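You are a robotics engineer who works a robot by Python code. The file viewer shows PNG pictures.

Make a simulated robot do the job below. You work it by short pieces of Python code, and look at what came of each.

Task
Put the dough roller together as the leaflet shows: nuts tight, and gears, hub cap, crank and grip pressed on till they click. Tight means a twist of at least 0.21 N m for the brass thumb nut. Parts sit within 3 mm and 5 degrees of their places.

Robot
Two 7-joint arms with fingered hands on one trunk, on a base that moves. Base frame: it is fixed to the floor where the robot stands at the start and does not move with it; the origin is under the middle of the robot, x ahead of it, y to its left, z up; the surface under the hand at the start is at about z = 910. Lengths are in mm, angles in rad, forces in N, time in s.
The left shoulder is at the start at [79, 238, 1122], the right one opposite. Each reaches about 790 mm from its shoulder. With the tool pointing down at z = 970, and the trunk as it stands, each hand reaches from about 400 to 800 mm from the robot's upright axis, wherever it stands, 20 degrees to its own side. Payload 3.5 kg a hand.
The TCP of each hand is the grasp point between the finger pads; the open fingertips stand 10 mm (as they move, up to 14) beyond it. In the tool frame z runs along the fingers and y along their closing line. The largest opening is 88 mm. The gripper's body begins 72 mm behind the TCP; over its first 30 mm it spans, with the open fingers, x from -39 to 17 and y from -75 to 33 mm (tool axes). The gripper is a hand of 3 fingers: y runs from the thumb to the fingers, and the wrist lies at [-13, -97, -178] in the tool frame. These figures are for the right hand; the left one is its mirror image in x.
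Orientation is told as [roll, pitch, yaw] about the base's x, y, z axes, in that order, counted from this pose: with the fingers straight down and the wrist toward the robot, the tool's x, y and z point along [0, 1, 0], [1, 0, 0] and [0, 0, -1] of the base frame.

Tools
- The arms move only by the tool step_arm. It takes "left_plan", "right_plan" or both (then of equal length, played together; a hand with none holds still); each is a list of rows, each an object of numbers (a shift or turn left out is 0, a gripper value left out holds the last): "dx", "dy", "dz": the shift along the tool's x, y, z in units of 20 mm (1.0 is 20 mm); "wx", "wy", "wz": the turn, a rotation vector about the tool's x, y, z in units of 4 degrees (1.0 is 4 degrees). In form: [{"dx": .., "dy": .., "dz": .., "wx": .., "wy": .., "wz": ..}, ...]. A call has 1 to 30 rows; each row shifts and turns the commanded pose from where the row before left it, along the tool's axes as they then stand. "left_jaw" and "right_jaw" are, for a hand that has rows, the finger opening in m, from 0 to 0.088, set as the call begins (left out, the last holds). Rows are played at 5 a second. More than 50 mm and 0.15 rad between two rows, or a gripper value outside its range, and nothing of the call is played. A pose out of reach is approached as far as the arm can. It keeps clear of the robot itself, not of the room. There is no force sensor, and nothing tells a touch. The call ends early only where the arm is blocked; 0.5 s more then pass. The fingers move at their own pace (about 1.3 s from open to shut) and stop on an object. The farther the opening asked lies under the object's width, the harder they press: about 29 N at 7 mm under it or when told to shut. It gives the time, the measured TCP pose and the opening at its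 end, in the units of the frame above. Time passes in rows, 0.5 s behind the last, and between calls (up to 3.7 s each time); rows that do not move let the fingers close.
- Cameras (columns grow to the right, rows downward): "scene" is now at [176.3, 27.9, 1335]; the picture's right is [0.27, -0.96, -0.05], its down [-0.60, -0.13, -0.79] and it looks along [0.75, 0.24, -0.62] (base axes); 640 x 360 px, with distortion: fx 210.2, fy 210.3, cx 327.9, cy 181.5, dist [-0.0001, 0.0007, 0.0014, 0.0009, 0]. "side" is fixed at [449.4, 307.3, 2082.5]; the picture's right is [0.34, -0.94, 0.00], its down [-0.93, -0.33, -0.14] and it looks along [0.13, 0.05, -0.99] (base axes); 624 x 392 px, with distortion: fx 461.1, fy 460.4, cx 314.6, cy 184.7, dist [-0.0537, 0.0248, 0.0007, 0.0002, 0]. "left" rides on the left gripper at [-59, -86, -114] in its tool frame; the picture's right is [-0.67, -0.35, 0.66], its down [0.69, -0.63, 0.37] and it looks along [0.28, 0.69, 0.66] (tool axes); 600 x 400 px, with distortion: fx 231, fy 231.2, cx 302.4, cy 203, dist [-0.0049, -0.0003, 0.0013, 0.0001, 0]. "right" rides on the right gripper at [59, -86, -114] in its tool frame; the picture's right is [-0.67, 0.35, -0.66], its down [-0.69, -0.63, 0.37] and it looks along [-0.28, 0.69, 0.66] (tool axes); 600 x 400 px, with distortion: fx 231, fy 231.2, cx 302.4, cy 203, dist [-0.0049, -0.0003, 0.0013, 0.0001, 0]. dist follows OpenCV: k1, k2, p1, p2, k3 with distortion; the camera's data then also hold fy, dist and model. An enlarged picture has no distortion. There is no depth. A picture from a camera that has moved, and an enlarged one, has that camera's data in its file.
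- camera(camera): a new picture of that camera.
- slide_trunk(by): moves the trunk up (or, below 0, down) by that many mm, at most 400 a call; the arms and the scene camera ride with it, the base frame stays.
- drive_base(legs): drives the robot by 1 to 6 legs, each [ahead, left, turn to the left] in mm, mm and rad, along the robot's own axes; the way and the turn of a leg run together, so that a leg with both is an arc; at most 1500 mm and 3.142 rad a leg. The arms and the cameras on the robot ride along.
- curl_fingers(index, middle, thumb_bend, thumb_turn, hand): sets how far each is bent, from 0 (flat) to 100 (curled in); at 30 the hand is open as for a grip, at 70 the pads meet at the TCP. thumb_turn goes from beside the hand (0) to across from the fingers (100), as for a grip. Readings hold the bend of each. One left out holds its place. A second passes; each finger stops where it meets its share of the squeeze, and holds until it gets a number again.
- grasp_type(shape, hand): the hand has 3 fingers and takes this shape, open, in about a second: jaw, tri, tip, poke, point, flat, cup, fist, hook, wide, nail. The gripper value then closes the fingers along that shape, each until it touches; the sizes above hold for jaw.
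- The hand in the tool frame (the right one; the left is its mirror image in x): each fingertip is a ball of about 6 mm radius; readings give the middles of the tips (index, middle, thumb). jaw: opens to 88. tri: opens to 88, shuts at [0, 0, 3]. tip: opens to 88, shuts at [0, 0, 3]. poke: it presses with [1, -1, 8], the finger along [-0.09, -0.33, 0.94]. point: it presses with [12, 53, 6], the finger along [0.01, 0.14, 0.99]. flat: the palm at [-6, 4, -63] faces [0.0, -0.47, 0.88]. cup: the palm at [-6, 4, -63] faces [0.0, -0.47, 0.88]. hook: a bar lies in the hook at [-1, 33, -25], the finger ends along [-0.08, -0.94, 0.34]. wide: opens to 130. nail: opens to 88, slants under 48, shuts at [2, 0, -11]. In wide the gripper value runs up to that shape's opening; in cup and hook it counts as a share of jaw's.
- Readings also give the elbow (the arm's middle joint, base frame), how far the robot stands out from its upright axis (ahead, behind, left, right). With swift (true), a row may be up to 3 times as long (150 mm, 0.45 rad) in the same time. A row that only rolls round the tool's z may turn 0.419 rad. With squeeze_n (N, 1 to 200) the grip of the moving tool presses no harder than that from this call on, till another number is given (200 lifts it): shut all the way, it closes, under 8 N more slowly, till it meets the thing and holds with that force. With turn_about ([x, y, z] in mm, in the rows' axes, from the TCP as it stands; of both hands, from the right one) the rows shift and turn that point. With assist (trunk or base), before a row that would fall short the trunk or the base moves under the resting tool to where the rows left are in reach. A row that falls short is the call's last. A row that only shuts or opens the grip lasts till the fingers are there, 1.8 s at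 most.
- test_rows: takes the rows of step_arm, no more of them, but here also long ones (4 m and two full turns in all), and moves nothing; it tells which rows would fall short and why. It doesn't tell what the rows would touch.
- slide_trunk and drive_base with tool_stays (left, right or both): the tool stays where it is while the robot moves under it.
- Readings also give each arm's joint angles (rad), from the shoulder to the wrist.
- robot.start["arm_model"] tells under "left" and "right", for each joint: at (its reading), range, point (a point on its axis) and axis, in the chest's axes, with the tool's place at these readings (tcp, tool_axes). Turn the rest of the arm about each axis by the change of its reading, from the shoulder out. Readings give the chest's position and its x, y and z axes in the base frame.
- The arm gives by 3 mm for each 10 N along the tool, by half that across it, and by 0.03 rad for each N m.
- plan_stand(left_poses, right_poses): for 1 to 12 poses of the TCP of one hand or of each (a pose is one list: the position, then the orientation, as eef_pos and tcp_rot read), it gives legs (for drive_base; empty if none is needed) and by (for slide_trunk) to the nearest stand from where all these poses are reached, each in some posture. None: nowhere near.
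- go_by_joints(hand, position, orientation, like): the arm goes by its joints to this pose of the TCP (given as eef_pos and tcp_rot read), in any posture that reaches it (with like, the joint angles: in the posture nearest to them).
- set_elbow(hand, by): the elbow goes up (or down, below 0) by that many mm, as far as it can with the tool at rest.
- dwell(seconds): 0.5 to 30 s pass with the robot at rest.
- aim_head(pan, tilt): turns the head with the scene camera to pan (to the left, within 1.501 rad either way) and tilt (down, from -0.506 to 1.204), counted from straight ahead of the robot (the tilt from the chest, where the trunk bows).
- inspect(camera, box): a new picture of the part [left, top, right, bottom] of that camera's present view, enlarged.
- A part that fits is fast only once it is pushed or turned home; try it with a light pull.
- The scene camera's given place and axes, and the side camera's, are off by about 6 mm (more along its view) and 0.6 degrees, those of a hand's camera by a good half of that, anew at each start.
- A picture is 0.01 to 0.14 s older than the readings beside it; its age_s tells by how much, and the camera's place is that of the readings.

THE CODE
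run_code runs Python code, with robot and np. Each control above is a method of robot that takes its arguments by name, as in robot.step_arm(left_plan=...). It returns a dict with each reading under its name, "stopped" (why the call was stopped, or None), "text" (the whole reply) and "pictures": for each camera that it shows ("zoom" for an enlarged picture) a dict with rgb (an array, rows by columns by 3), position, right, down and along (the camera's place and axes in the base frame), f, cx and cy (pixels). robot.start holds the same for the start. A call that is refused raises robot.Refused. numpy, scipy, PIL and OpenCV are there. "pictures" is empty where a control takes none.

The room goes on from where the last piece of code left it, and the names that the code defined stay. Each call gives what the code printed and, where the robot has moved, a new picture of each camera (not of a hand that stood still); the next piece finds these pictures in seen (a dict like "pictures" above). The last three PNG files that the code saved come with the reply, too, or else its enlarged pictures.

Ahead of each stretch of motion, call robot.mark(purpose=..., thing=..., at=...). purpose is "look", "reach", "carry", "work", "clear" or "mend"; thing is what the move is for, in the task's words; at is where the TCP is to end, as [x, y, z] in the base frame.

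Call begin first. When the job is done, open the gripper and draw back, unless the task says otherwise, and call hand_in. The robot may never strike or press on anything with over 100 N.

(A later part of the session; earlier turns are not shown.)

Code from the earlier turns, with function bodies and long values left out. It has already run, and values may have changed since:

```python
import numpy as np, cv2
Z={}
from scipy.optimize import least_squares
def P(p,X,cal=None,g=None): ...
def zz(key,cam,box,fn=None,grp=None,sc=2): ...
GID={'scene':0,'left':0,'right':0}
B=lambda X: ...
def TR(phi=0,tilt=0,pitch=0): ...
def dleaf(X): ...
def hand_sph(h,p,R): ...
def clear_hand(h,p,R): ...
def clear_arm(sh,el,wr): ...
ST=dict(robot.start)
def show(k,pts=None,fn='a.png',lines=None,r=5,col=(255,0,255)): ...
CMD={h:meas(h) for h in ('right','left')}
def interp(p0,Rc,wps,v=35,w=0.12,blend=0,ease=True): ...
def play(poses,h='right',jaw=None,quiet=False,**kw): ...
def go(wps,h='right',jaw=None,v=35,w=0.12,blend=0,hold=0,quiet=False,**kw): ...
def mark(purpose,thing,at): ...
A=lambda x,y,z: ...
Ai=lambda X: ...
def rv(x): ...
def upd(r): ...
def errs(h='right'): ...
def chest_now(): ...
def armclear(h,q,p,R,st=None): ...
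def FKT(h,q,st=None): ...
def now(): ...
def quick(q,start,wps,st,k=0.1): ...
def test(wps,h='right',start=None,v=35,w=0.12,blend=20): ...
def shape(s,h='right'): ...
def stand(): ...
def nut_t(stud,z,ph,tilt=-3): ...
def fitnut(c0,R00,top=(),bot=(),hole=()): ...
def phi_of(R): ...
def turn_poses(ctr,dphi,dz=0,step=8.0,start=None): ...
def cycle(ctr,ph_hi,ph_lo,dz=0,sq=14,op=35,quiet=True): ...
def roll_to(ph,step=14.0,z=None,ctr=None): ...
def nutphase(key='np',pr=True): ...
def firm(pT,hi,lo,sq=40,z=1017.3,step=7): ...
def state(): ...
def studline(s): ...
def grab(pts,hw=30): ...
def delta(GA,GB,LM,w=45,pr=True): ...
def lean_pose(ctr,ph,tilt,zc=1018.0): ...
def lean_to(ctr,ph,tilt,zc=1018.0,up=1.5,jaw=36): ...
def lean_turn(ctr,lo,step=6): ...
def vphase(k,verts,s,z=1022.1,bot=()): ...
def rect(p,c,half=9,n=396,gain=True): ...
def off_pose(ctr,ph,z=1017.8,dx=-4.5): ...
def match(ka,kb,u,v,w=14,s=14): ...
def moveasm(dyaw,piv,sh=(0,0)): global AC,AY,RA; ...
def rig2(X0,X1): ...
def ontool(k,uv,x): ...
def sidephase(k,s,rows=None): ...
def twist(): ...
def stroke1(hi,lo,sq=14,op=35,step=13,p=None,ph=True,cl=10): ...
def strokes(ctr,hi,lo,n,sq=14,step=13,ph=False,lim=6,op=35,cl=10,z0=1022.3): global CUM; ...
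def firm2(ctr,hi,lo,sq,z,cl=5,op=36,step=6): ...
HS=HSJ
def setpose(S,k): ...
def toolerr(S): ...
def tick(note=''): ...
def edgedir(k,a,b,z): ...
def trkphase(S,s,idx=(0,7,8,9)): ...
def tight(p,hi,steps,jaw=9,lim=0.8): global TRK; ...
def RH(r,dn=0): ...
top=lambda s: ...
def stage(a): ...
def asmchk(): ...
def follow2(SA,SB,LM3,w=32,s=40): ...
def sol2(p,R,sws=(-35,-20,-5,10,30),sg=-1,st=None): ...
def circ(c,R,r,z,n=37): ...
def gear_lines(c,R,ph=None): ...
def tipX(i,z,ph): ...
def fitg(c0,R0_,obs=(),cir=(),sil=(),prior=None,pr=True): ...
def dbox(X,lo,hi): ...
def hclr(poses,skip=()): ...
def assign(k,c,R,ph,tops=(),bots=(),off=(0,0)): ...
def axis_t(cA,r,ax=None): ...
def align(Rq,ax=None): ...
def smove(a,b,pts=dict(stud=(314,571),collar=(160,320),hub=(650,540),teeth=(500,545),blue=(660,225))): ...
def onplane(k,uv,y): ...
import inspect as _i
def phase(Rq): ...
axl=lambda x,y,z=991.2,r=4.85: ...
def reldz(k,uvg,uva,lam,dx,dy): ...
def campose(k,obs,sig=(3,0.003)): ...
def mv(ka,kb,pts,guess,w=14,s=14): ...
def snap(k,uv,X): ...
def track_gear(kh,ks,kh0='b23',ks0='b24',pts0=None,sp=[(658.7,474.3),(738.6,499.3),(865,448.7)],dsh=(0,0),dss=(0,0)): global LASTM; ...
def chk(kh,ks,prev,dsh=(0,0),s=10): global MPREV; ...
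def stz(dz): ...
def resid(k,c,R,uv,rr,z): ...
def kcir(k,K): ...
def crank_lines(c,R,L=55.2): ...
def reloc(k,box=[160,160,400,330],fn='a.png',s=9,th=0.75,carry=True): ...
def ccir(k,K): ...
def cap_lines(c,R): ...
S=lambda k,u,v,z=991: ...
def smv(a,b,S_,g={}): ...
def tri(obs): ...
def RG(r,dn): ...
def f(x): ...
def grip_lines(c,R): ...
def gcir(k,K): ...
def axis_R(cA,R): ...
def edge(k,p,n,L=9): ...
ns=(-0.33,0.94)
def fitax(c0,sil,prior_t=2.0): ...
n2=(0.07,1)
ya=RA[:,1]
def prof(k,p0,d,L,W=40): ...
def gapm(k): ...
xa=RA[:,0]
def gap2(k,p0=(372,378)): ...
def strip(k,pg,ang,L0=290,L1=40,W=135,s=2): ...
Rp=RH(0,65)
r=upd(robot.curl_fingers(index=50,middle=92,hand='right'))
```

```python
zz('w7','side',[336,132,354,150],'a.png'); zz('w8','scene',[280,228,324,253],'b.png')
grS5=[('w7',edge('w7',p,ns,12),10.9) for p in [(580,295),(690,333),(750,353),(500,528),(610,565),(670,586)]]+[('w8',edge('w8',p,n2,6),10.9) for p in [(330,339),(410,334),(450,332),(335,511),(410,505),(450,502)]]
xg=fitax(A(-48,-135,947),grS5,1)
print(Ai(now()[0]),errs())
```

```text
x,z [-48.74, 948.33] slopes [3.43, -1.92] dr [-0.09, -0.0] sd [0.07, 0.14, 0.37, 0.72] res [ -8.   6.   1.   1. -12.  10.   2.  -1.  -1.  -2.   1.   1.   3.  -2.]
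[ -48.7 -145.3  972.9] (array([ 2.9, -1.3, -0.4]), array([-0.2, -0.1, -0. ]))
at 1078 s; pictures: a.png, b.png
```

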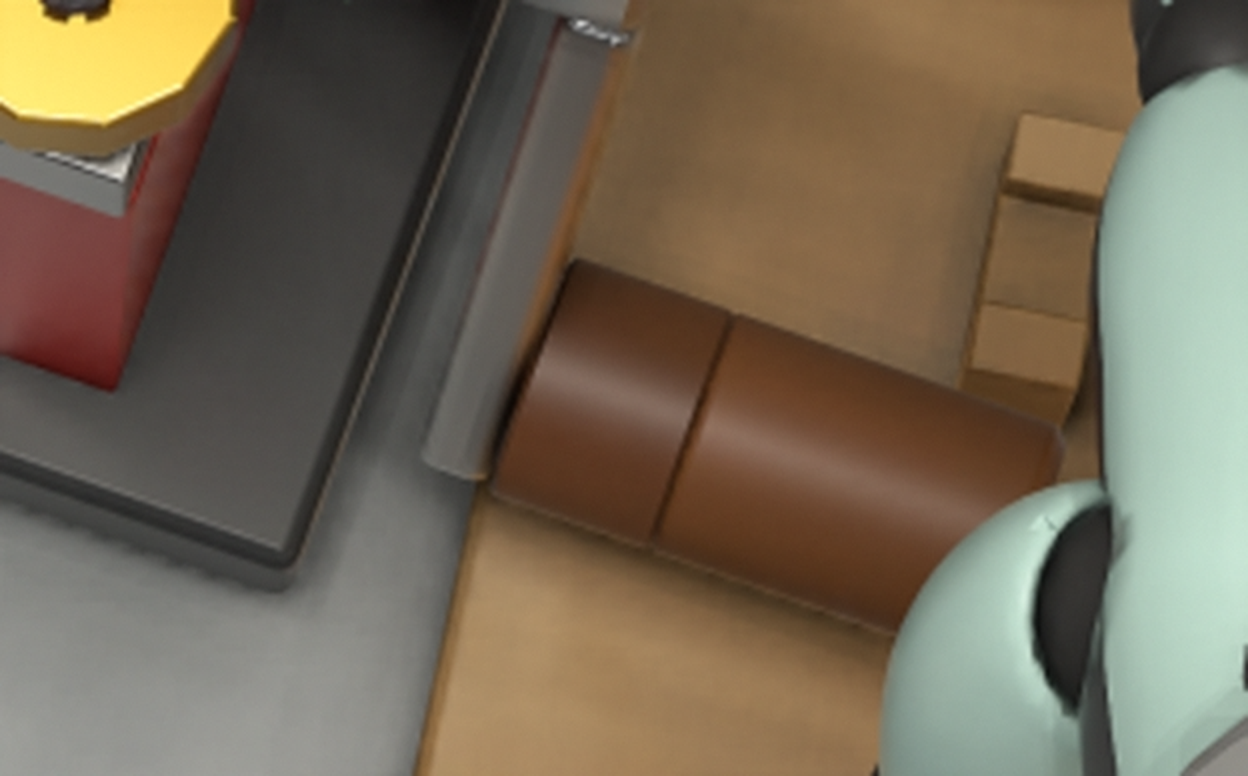

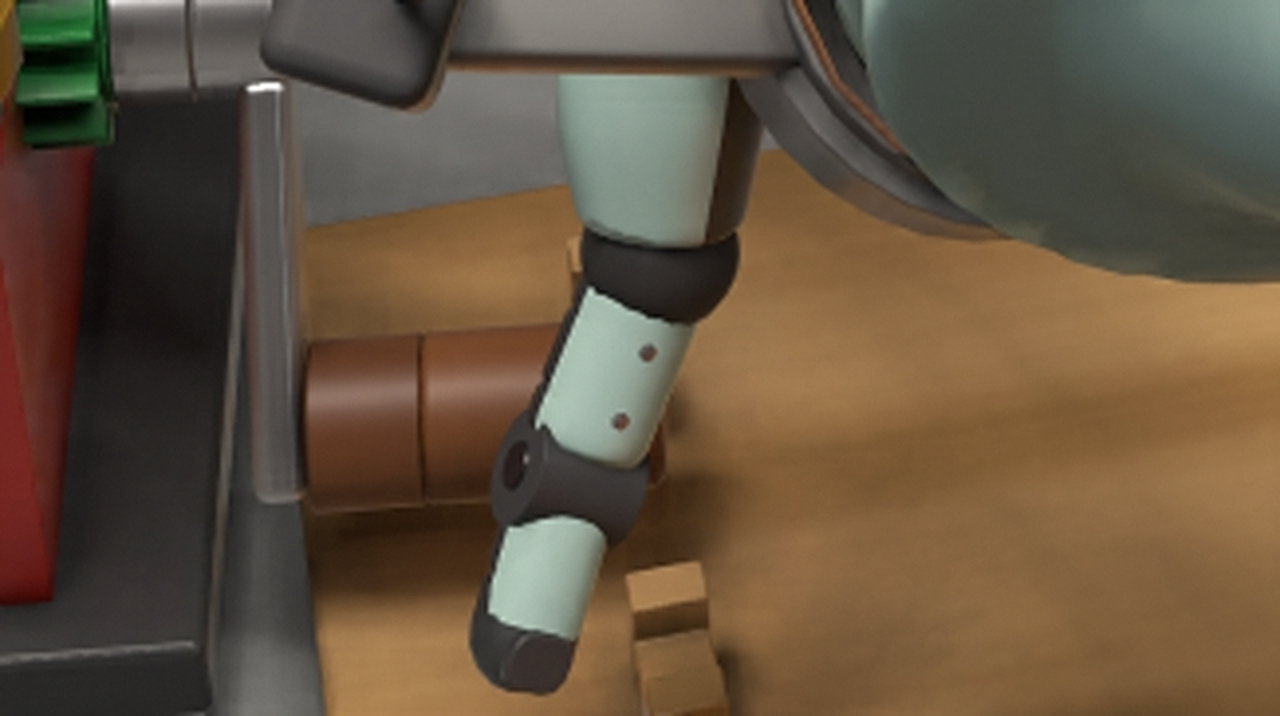

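```python
grS5=[('w7',edge('w7',p,ns,8),10.9) for p in [(600,266),(710,305),(760,322),(930,379),(515,502),(630,538),(690,560),(860,620)]]+[('w8',edge('w8',p,n2,6),10.9) for p in [(330,339),(410,334),(450,332),(335,511),(410,505),(450,502)]]
xg=fitax(A(-48,-135,947),grS5,1)
e=errs()[0]
w4=(A(xg[0],-136,xg[1]+3.3)-e,Rp); w3b=(A(xg[0],-138,962)-e,Rp)
mark('work','grip',w4[0])
ps=interp(*CMD['right'],[w3b],3.5,0.1,0)+interp(*w3b,[w4],7,0.1,0); print(len(ps))
play(ps+[w4],jaw=36)
print(Ai(now()[0]),ST['right_fingertips'])
zz('x1','side',[336,132,354,150],'a.png'); zz('x2','scene',[280,228,324,253],'b.png'); zz('x3','right',[190,170,345,275],'c.png')
```

```text
x,z [-45.41, 944.53] slopes [-0.36, -0.04] dr [-0.02, 0.08] sd [0.05, 0.14, 0.25, 0.71] res [-1. -0.  0.  1. -2.  3. -3.  1.  0. -1.  0. -0.  1. -0. -0. -0.]
9
t=1079.9 right cmd [752.5 226.7 948.3] err [ 3.  -2.5 -1.7] [-0.13, -0.1, 0.1] eeferr [ 0.7 -3.2 -1.5] w 35.9 elb [ 436.  -50. 1133.] q [0.24, 0.83, -0.28, 1.52, 0.73, -1.03, 1.53] 
[ -45.2 -137.2  946.5] [[4.5, 23.2, 2.8], [-9.9, 24.1, 2.1], [0.1, -25.3, 2.2]]
at 1080 s; pictures: scene, right, side, a.png, b.png, c.png
```

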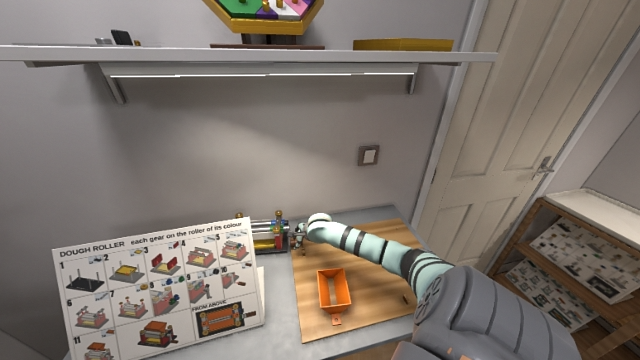

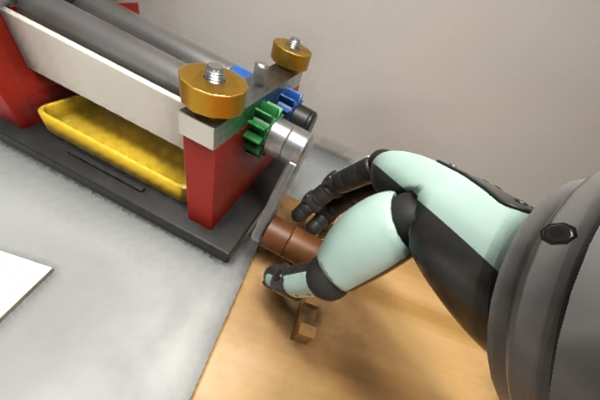

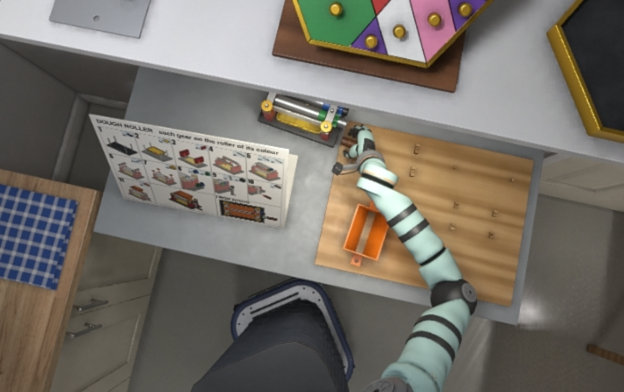

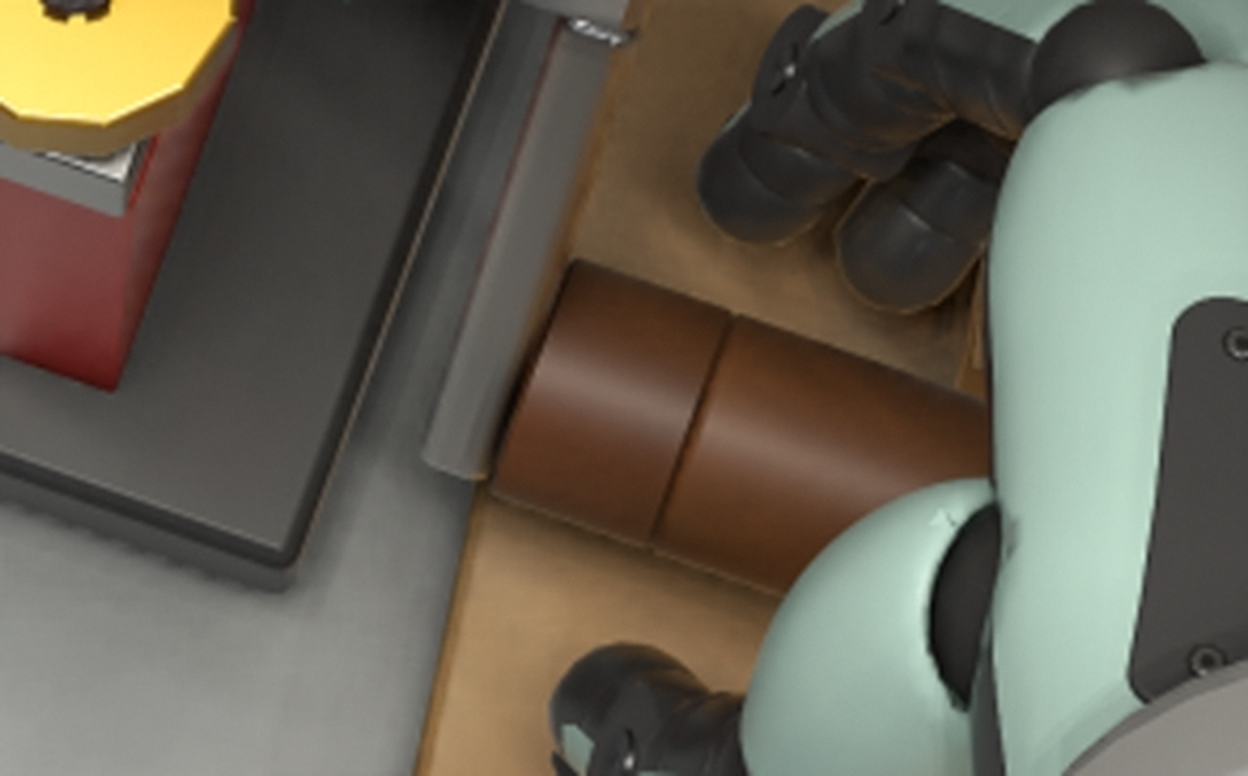

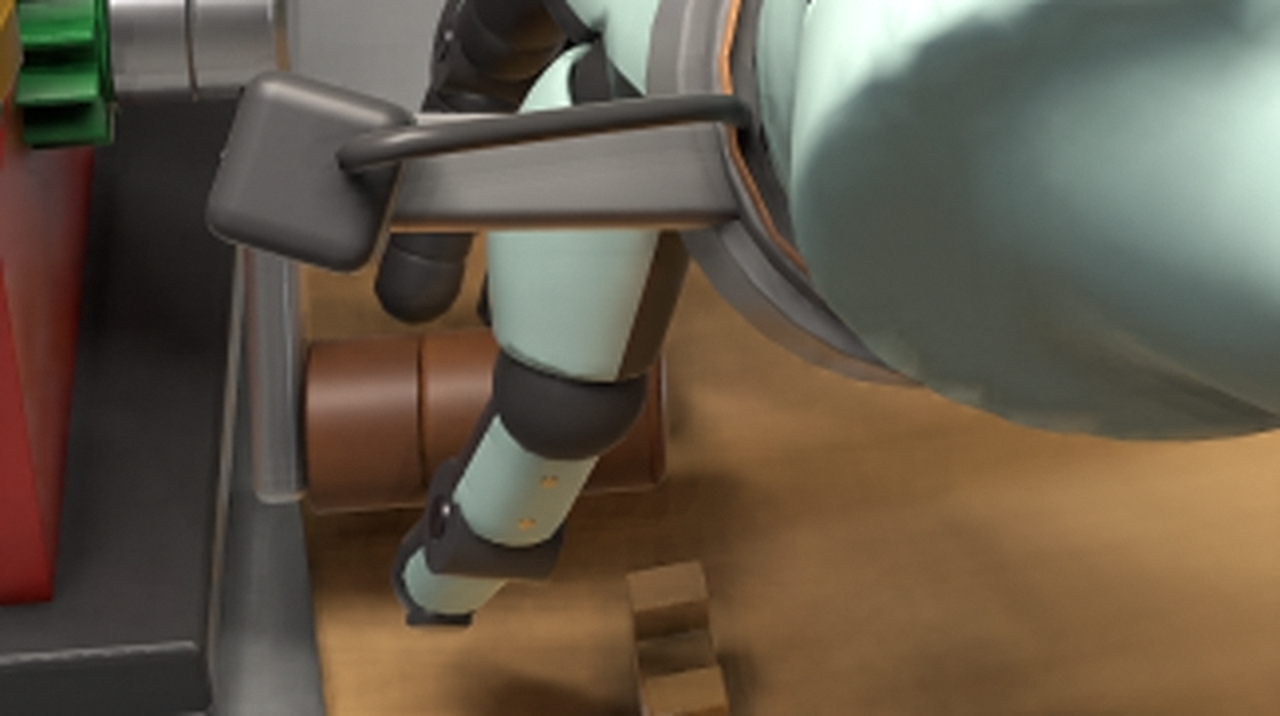

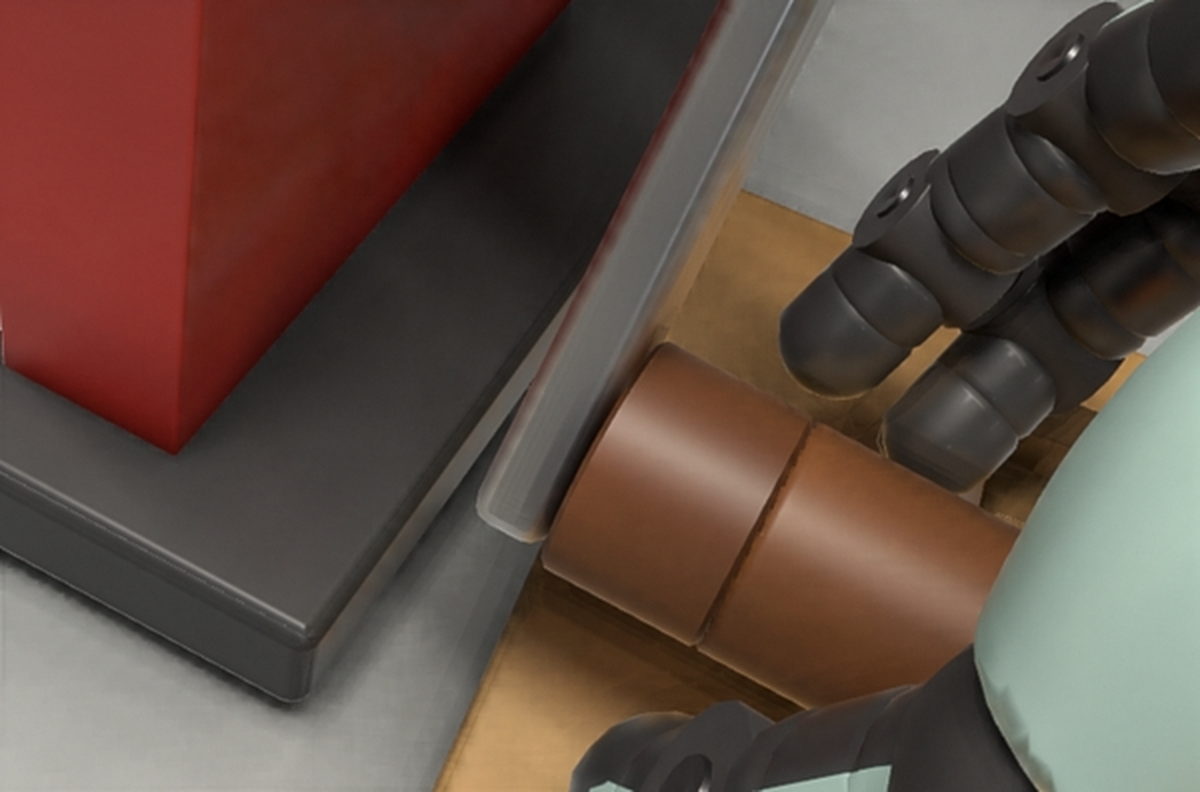

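```python
w5=(CMD['right'][0]+xa*1.2,Rp)
play([w5]*7,jaw=11,squeeze_n=5)
print(ST['right_fingertips'])
zz('x4','side',[336,132,354,150],'a.png'); zz('x5','right',[190,170,345,275],'c.png')
```

```text
t=1081.4 right cmd [753.7 226.6 948.3] err [ 2.6 -3.9 -2. ] [-0.08, -0.19, 0.03] eeferr [ 0.9 -2.8 -0.8] w 17.6 elb [ 435.  -48. 1129.] q [0.24, 0.83, -0.27, 1.52, 0.73, -1.03, 1.53] 
[[5.1, 13.9, 3.0], [-8.4, 14.0, 2.7], [-0.1, -16.7, 3.0]]
at 1081 s; pictures: scene, right, side, a.png, c.png
```

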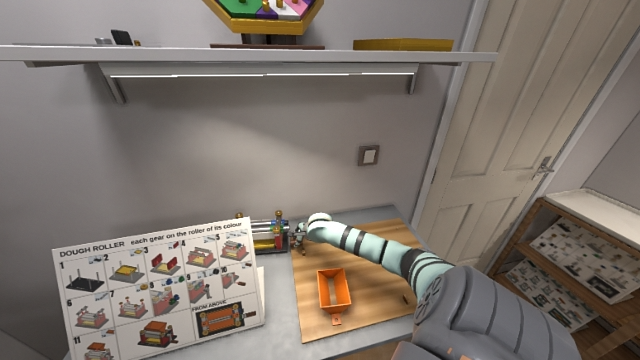

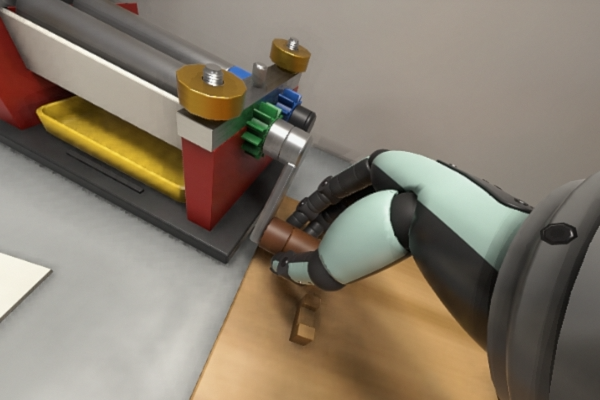

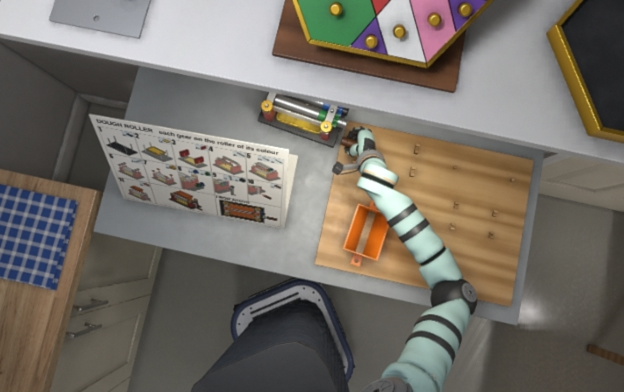

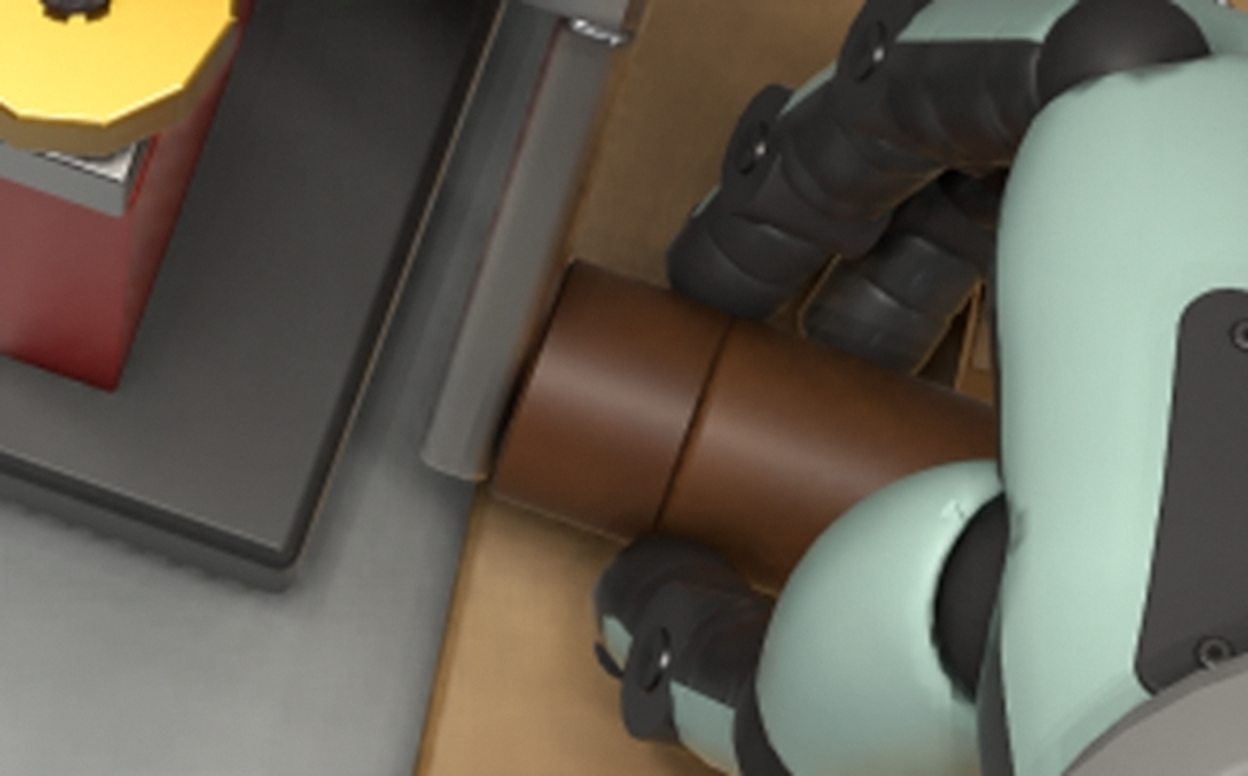

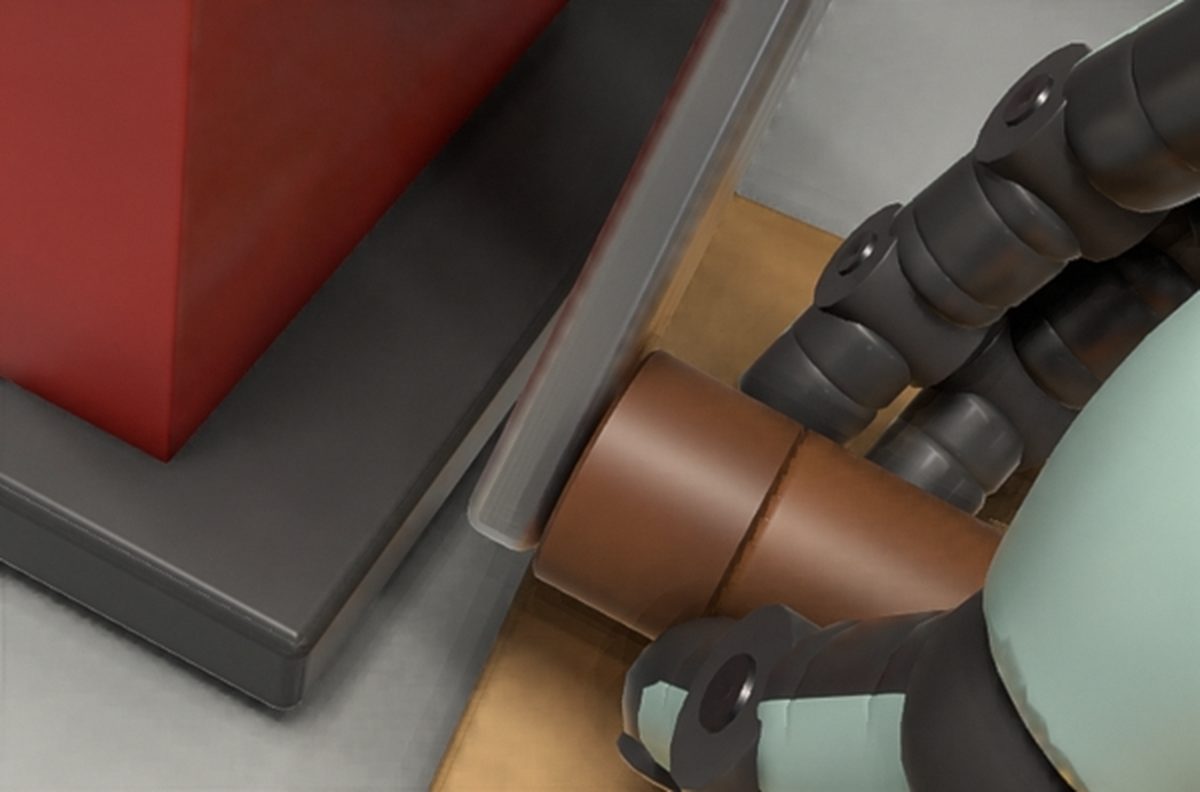

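```python
w6=(w5[0]-ya*6.5,Rp)
go([w6],v=3.3,hold=1)
print(ST['right_fingertips'])
zz('x6','side',[336,132,354,150],'a.png'); zz('x7','right',[190,170,345,275],'c.png')
```

```text
t=1082.2 right cmd [752.8 220.1 948.3] err [ 3.2 -0.5 -0.7] [0.04, -0.29, 0.01] eeferr [ 0.4 -0.4 -1.1] w 17.6 elb [ 437.  -50. 1132.] q [0.22, 0.84, -0.27, 1.53, 0.74, -1.02, 1.53] 
[[4.8, 15.2, 3.6], [-8.4, 14.0, 2.7], [1.0, -15.7, 3.6]]
at 1082 s; pictures: scene, right, side, a.png, c.png
```

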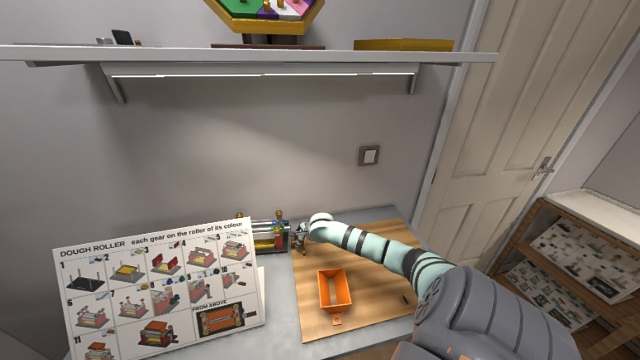

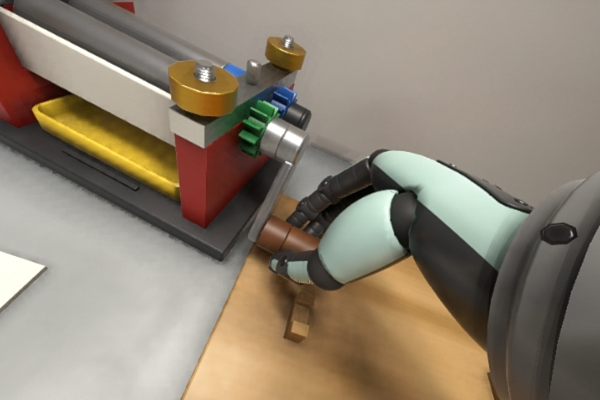

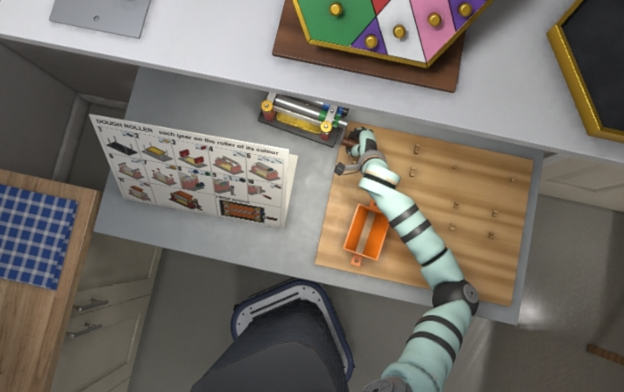

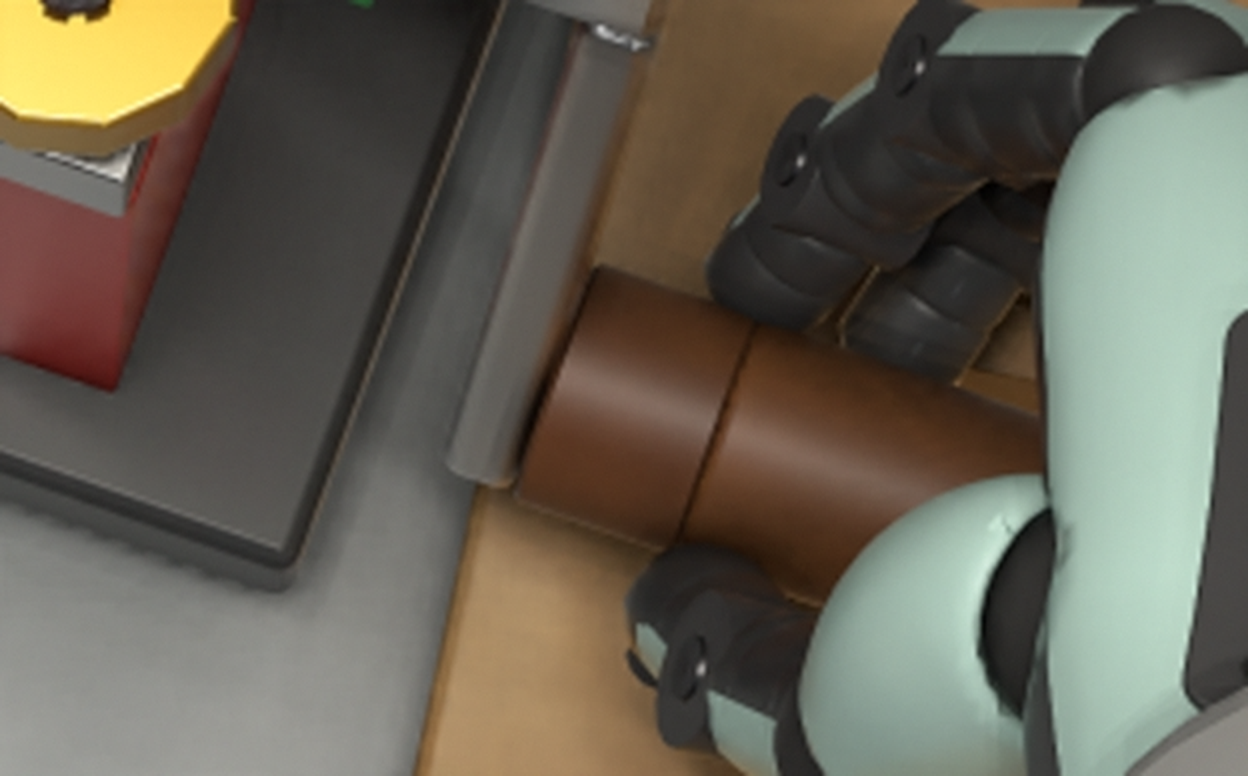

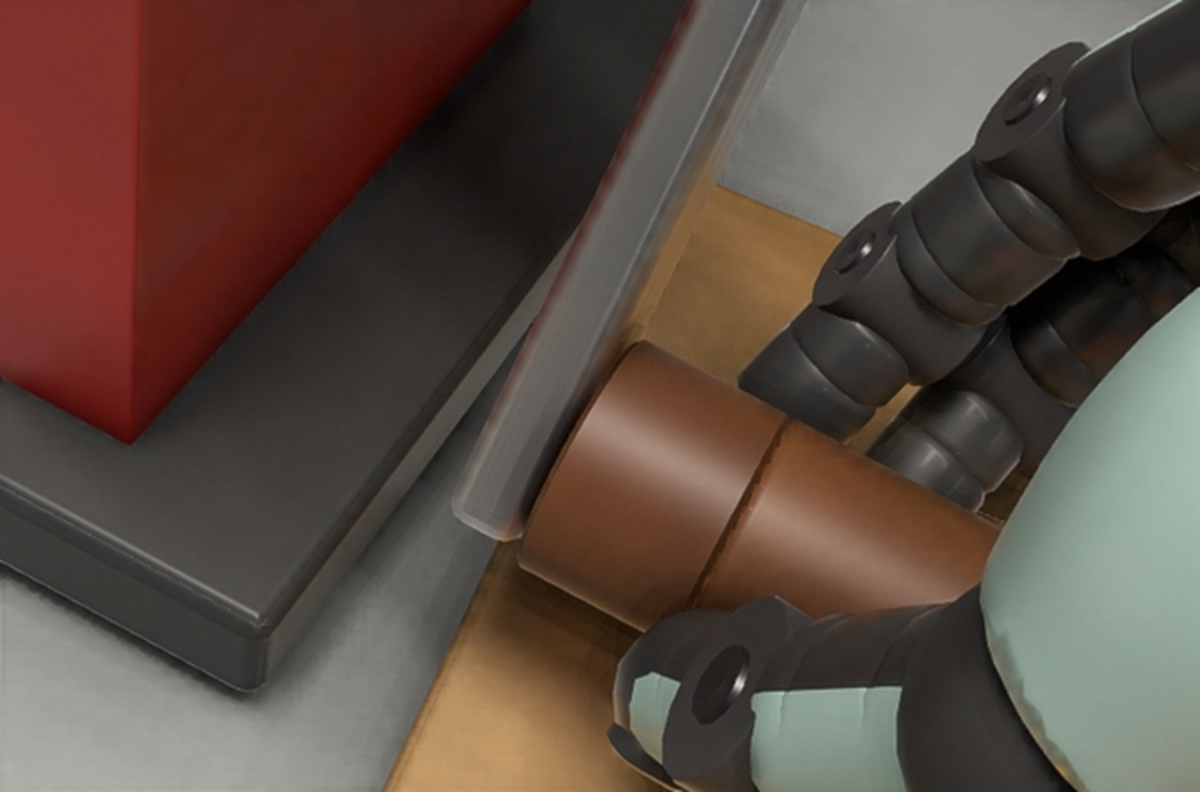

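```python
gap2('x4',(378,350)); gap2('x6',(400,357))
show('hp1',fn='a.png'); show('b12',fn='b.png')
zz('y1','scene',[305,255,365,335],'c.png')
```

```text
x4 groove 320.75 arm back 246.75 arm face 183.25 grip face 166.75 min 17.0
x6 groove 322.25 arm back 246.5 arm face 183.25 grip face 166.75 min 15.0
at 1082 s; pictures: a.png, b.png, c.png
```

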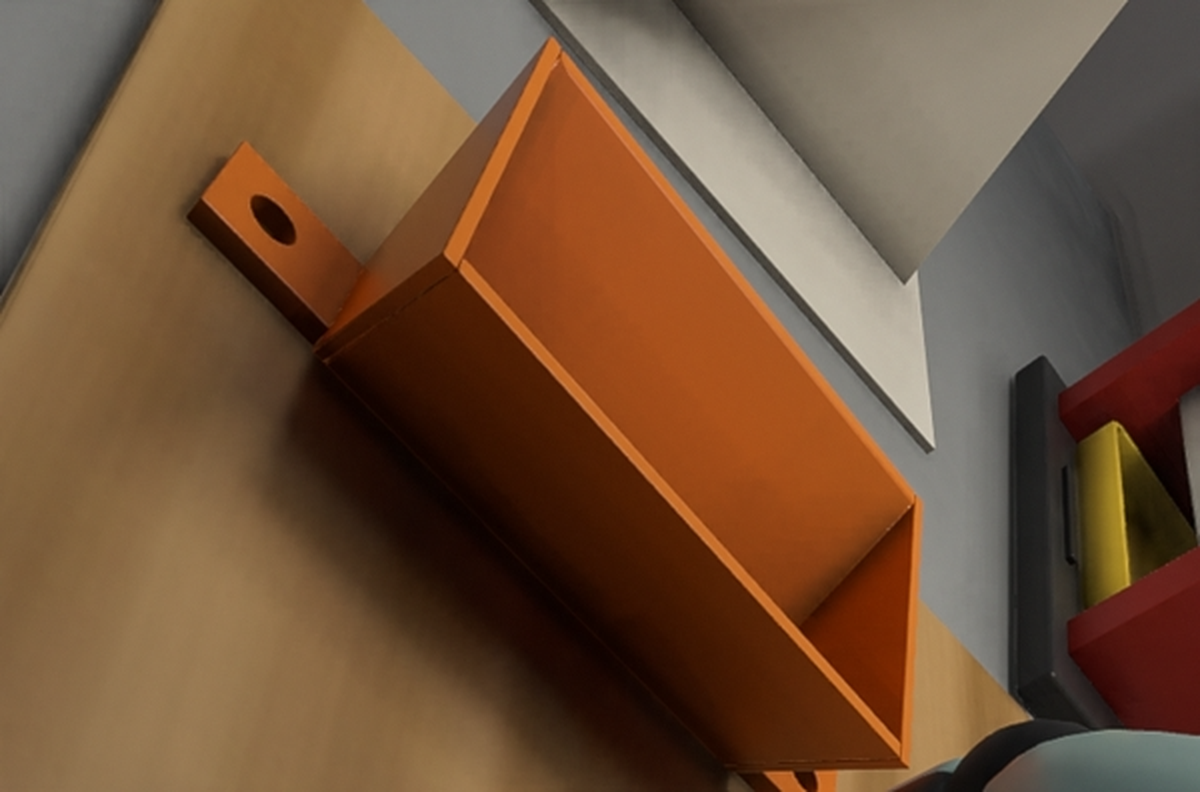

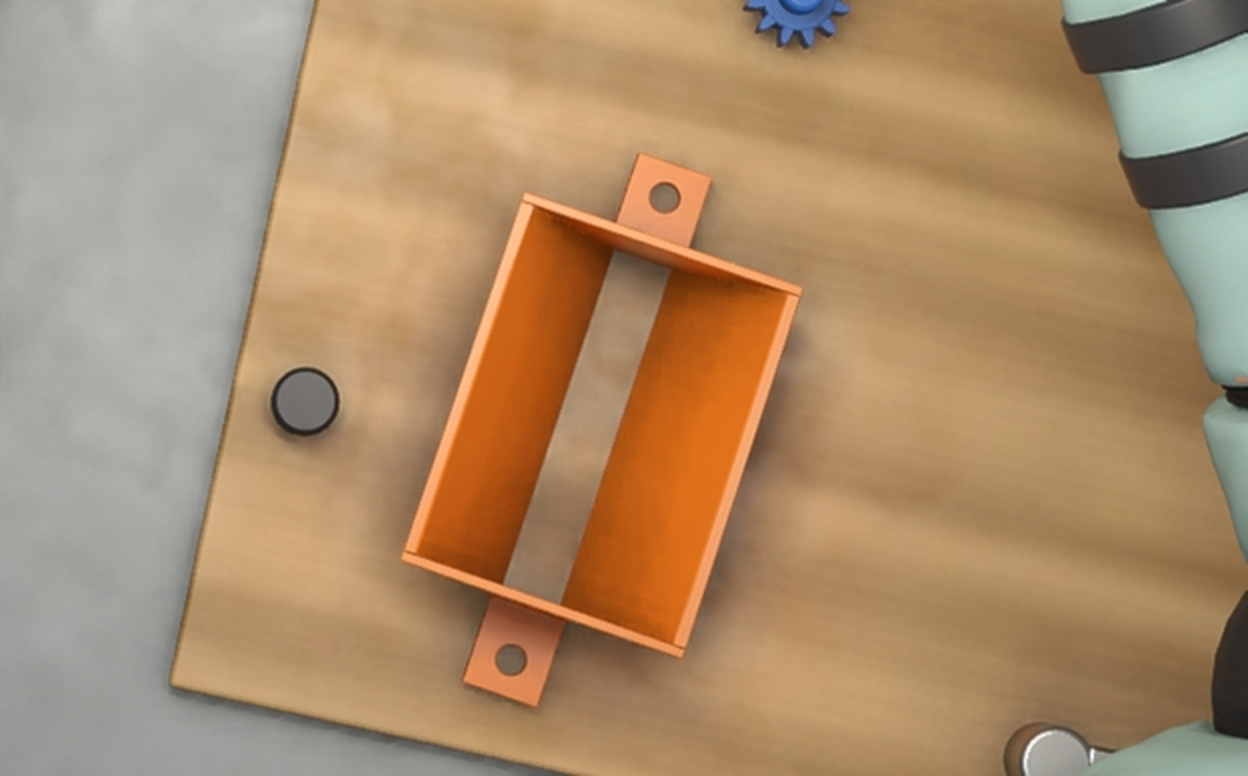

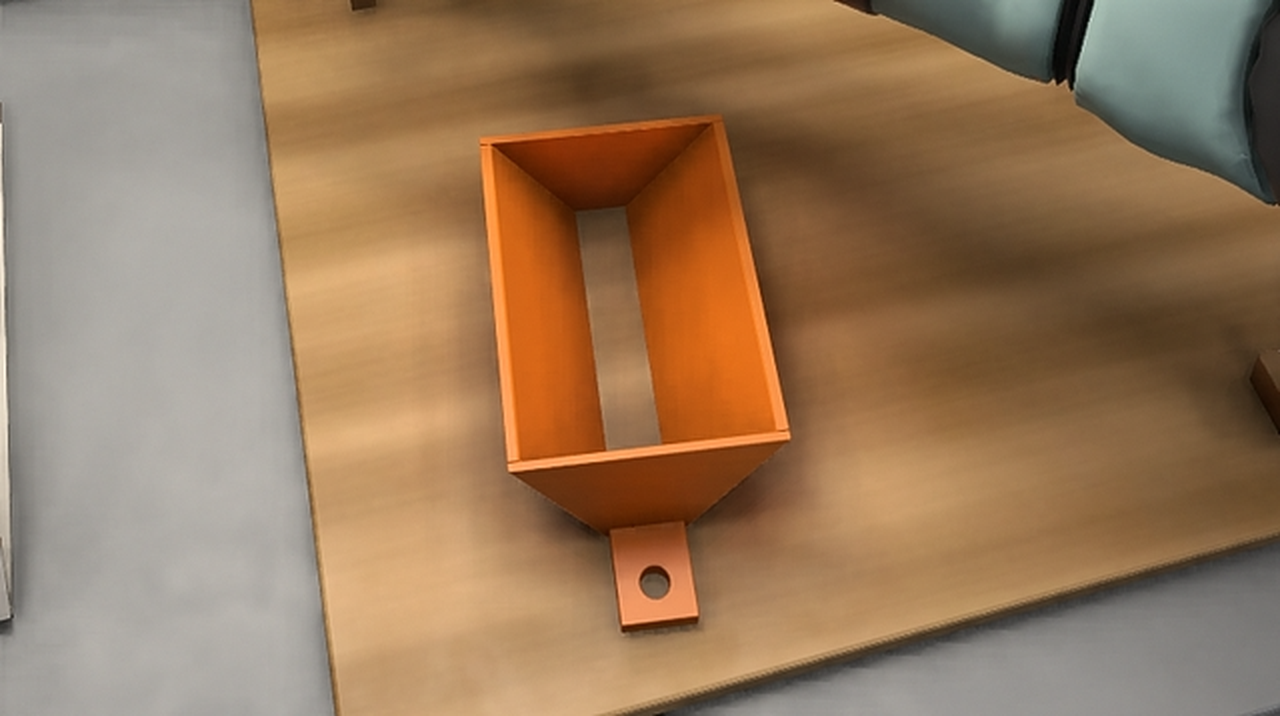

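```python
def hpts(d):
    W,L,Hh,t,tw,te,hy=d
    return dict(fl=(-W,L,Hh),fr=(W,L,Hh),nl=(-W,-L,Hh),nr=(W,-L,Hh),tfl=(-tw,te,t),tfr=(tw,te,t),tnl=(-tw,-te,t),tnr=(tw,-te,t),hf=(0,hy,t),hn=(0,-hy,t),jnl=(-tw,-L,t),jnr=(tw,-L,t),bnr=(tw,-te,0))
OH={'b12':dict(fl=(527,194),fr=(802,290),nl=(402,559),nr=(682,657),tfl=(639,154),tfr=(712,178),hf=(664.5,197.5),tnl=(463,683),tnr=(537,707),hn=(510.5,659.5)),
'y1':dict(fl=(481,138),fr=(722,116),nl=(509,471),nr=(791,439),tnl=(621,626),tnr=(698,617),hn=(654.5,582),jnl=(610,529),jnr=(685,521)),
'hp1':dict(nl=(554,38),nr=(444,256),fl=(921,498),fr=(908,767),tnl=(246,142),tnr=(202,197),bnr=(188,217),hn=(273,219))}
def Rz(a): return rv([0,0,a])
def f(x):
    c=np.array([x[0],x[1],919.7]); R=Rz(x[2]-90); H=hpts(x[3:10]); r=[]
    for i,(k,o) in enumerate(OH.items()):
        off=np.zeros(3) if i==0 else x[10+3*(i-1):13+3*(i-1)]
        for n,uv in o.items(): r+=list(P(Z[k],B(c+off+R@np.array(H[n])))-uv)
    return np.r_[r,x[10:]/1.5]
s=least_squares(f,np.r_[545,136,-7,43.5,57.3,43.8,4,12,87,75,np.zeros(6)]); print(s.x.round(2).tolist(),s.fun.round(0))
HD=s.x[3:10]; HC0=np.array([s.x[0],s.x[1],919.7]); HY0=s.x[2]
m=robot.start['arm_model']['right']; print([ (j['range']) for j in m['joints']] if isinstance(m,dict) and 'joints' in m else m)
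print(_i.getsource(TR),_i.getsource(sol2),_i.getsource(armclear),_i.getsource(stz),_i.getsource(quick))
```

```text
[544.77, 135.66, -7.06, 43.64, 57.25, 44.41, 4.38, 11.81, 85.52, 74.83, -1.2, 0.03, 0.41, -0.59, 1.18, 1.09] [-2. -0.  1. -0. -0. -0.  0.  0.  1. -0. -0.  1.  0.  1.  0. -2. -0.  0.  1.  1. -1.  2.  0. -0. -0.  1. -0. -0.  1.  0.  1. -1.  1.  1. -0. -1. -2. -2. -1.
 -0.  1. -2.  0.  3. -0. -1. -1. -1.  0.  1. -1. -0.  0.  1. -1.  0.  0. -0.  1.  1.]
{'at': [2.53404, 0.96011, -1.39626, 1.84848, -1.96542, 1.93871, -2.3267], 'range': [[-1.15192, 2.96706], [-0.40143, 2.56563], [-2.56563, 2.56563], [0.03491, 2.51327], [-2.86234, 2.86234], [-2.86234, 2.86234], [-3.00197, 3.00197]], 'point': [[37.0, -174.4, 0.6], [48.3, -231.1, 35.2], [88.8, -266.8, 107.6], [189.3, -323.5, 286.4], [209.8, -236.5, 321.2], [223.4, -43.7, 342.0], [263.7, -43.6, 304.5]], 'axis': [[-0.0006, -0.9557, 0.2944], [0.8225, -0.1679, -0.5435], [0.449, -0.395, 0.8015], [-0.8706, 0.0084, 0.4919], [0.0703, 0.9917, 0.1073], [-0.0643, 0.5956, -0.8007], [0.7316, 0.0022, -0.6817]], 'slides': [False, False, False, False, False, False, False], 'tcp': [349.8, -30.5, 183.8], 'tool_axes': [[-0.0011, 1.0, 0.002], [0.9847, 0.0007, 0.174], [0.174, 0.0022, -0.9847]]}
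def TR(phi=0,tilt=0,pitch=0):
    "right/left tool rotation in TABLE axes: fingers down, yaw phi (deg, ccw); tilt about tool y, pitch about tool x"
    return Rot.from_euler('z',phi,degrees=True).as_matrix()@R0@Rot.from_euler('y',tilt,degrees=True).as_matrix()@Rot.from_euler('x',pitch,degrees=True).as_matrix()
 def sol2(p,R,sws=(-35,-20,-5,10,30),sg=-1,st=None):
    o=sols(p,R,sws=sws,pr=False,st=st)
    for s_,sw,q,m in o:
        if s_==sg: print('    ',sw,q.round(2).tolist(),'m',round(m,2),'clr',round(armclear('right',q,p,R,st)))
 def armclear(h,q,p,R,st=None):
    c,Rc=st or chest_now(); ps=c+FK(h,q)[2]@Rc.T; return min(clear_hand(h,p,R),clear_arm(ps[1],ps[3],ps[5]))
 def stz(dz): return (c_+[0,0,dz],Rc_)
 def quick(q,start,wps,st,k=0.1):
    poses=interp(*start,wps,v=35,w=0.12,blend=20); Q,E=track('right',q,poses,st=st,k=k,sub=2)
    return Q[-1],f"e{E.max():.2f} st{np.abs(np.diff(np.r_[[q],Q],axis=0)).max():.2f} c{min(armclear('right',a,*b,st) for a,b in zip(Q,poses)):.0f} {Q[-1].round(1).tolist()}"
at 1082 s; pictures: none, as the robot has not moved
```

```python
q0=np.array(ST['right_joint angles']); st0=chest_now()
def hop_plan(ph0,t,pt=0,dz=36):
    Rpick=TR(ph0,t,pt); Rdest=TR(AY,t,pt)
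    pg=HC0+[0,0,dz]; pd=A(0.4,0.7,1009.6+dz)
    wa=[(CMD['right'][0]+[-5,-12,60],CMD['right'][1]),(pg+[20,10,70],Rpick),(pg+[0,0,30],Rpick),(pg,Rpick)]
    wb=[(pg+[0,0,60],Rpick),(A(-40,-150,1100),TR((ph0+3*AY)/4,t,pt)),(pd+[0,0,45],Rdest),(pd,Rdest)]
    return wa,wb
for ph0 in (HY0+90,HY0-90):
  for t in (0,12,25,35):
    wa,wb=hop_plan(ph0,t)
    for k in (0.1,):
        q1,s1=quick(q0,CMD['right'],wa,st0,k); q2,s2=quick(q1,wa[-1],wb,st0,k); print(round(ph0),t,'|',s1,'|',s2)
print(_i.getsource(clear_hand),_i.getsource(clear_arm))
```

```text
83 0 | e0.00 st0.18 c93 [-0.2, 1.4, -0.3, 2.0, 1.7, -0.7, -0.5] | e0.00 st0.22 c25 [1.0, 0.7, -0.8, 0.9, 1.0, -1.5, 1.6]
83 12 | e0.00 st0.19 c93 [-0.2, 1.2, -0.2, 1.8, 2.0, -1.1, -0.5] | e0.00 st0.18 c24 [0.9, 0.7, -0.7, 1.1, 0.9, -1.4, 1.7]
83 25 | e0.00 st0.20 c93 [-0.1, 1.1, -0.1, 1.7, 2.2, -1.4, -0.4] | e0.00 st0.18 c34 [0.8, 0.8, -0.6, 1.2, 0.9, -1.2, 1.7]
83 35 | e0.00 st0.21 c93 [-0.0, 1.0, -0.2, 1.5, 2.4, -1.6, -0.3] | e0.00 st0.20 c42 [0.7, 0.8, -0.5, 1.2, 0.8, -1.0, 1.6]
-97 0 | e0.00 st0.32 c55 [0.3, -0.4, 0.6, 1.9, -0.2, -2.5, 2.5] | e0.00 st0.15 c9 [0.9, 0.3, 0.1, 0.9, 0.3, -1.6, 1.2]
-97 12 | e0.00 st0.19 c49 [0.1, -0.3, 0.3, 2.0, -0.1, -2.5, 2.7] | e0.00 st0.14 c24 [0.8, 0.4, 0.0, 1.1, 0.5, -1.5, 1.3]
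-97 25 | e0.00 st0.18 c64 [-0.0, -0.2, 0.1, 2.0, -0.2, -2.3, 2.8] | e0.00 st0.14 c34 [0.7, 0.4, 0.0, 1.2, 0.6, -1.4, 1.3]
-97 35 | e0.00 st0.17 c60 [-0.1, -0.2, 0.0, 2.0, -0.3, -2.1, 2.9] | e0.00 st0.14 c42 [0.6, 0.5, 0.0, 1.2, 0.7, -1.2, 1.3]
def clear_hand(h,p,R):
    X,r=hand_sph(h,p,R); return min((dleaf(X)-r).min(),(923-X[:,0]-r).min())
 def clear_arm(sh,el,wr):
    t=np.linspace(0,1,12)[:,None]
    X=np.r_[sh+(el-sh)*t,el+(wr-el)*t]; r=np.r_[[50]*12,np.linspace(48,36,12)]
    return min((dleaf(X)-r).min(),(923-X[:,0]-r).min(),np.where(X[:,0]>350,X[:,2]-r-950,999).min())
at 1082 s; pictures: none, as the robot has not moved
```

```python
for t in (0,8,15):
    wa,wb=hop_plan(HY0+90,t)
    for k in (0.0,0.3):
        q1,s1=quick(q0,CMD['right'],wa,st0,k); q2,s2=quick(q1,wa[-1],wb,st0,k)
        ps=FKT('right',q2,st0)[2]; X,r=hand_sph('right',*wb[-1]); d=dleaf(X)-r; j=d.argmin()
        print(t,k,s2,'hand',d.min().round(0),HS[j],'wall',(923-X[:,0]-r).min().round(0),'arm',round(clear_arm(ps[1],ps[3],ps[5])),'elb',ps[3].round(0),'wr',ps[5].round(0))
print(HS)
wa,wb=hop_plan(HY0+90,5); test(wa+wb)
```

```text
0 0.0 e0.00 st0.22 c25 [1.0, 0.7, -0.8, 0.9, 1.0, -1.5, 1.6] hand 28.0 [ -13.  -97. -178.   50.] wall 54.0 arm 25 elb [ 533.  138. 1235.] wr [ 721.  355. 1223.]
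0 0.3 e0.00 st0.22 c25 [1.0, 0.7, -0.8, 0.9, 1.0, -1.5, 1.6] hand 28.0 [ -13.  -97. -178.   50.] wall 54.0 arm 25 elb [ 534.  138. 1236.] wr [ 721.  355. 1223.]
8 0.0 e0.00 st0.19 c24 [1.0, 0.7, -0.7, 1.0, 1.0, -1.4, 1.7] hand 24.0 [ -13.  -97. -178.   50.] wall 55.0 arm 32 elb [ 534.  110. 1227.] wr [ 718.  331. 1220.]
8 0.3 e0.00 st0.18 c24 [1.0, 0.7, -0.7, 1.0, 0.9, -1.4, 1.6] hand 24.0 [ -13.  -97. -178.   50.] wall 55.0 arm 31 elb [ 532.  112. 1223.] wr [ 718.  331. 1220.]
15 0.0 e0.00 st0.18 c25 [0.9, 0.8, -0.7, 1.1, 1.0, -1.3, 1.7] hand 25.0 [ -13.  -97. -178.   50.] wall 55.0 arm 39 elb [ 532.   88. 1220.] wr [ 715.  310. 1214.]
15 0.3 e0.00 st0.17 c25 [0.9, 0.7, -0.6, 1.1, 0.9, -1.4, 1.6] hand 25.0 [ -13.  -97. -178.   50.] wall 55.0 arm 38 elb [ 527.   92. 1209.] wr [ 715.  310. 1214.]
[[ -13.  -97. -178.   50.]
 [ -13.  -64. -134.   44.]
 [  63.  -96. -123.   19.]
 [  25.  -75. -125.   15.]
 [ -11.  -45. -100.   32.]
 [ -11.  -10.  -85.   30.]
 [ -11.   15.  -72.   25.]
 [   0.  -40.  -55.   18.]
 [   0.   25.  -30.   16.]
 [   0.  -25.  -20.   12.]
 [  -8.   40.  -28.   11.]
 [   5.   32.  -26.   10.]]
28 rows: every row is in reach | hand clr 25
    k 0.0 e0.00 st0.20 c25 [1.0, 0.7, -0.8, 1.0, 1.0, -1.5, 1.6]
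    k 0.1 e0.00 st0.20 c25 [1.0, 0.7, -0.7, 1.0, 1.0, -1.5, 1.6]
    k 0.3 e0.00 st0.19 c25 [1.0, 0.7, -0.7, 1.0, 1.0, -1.5, 1.6]
at 1082 s; pictures: scene, side
```

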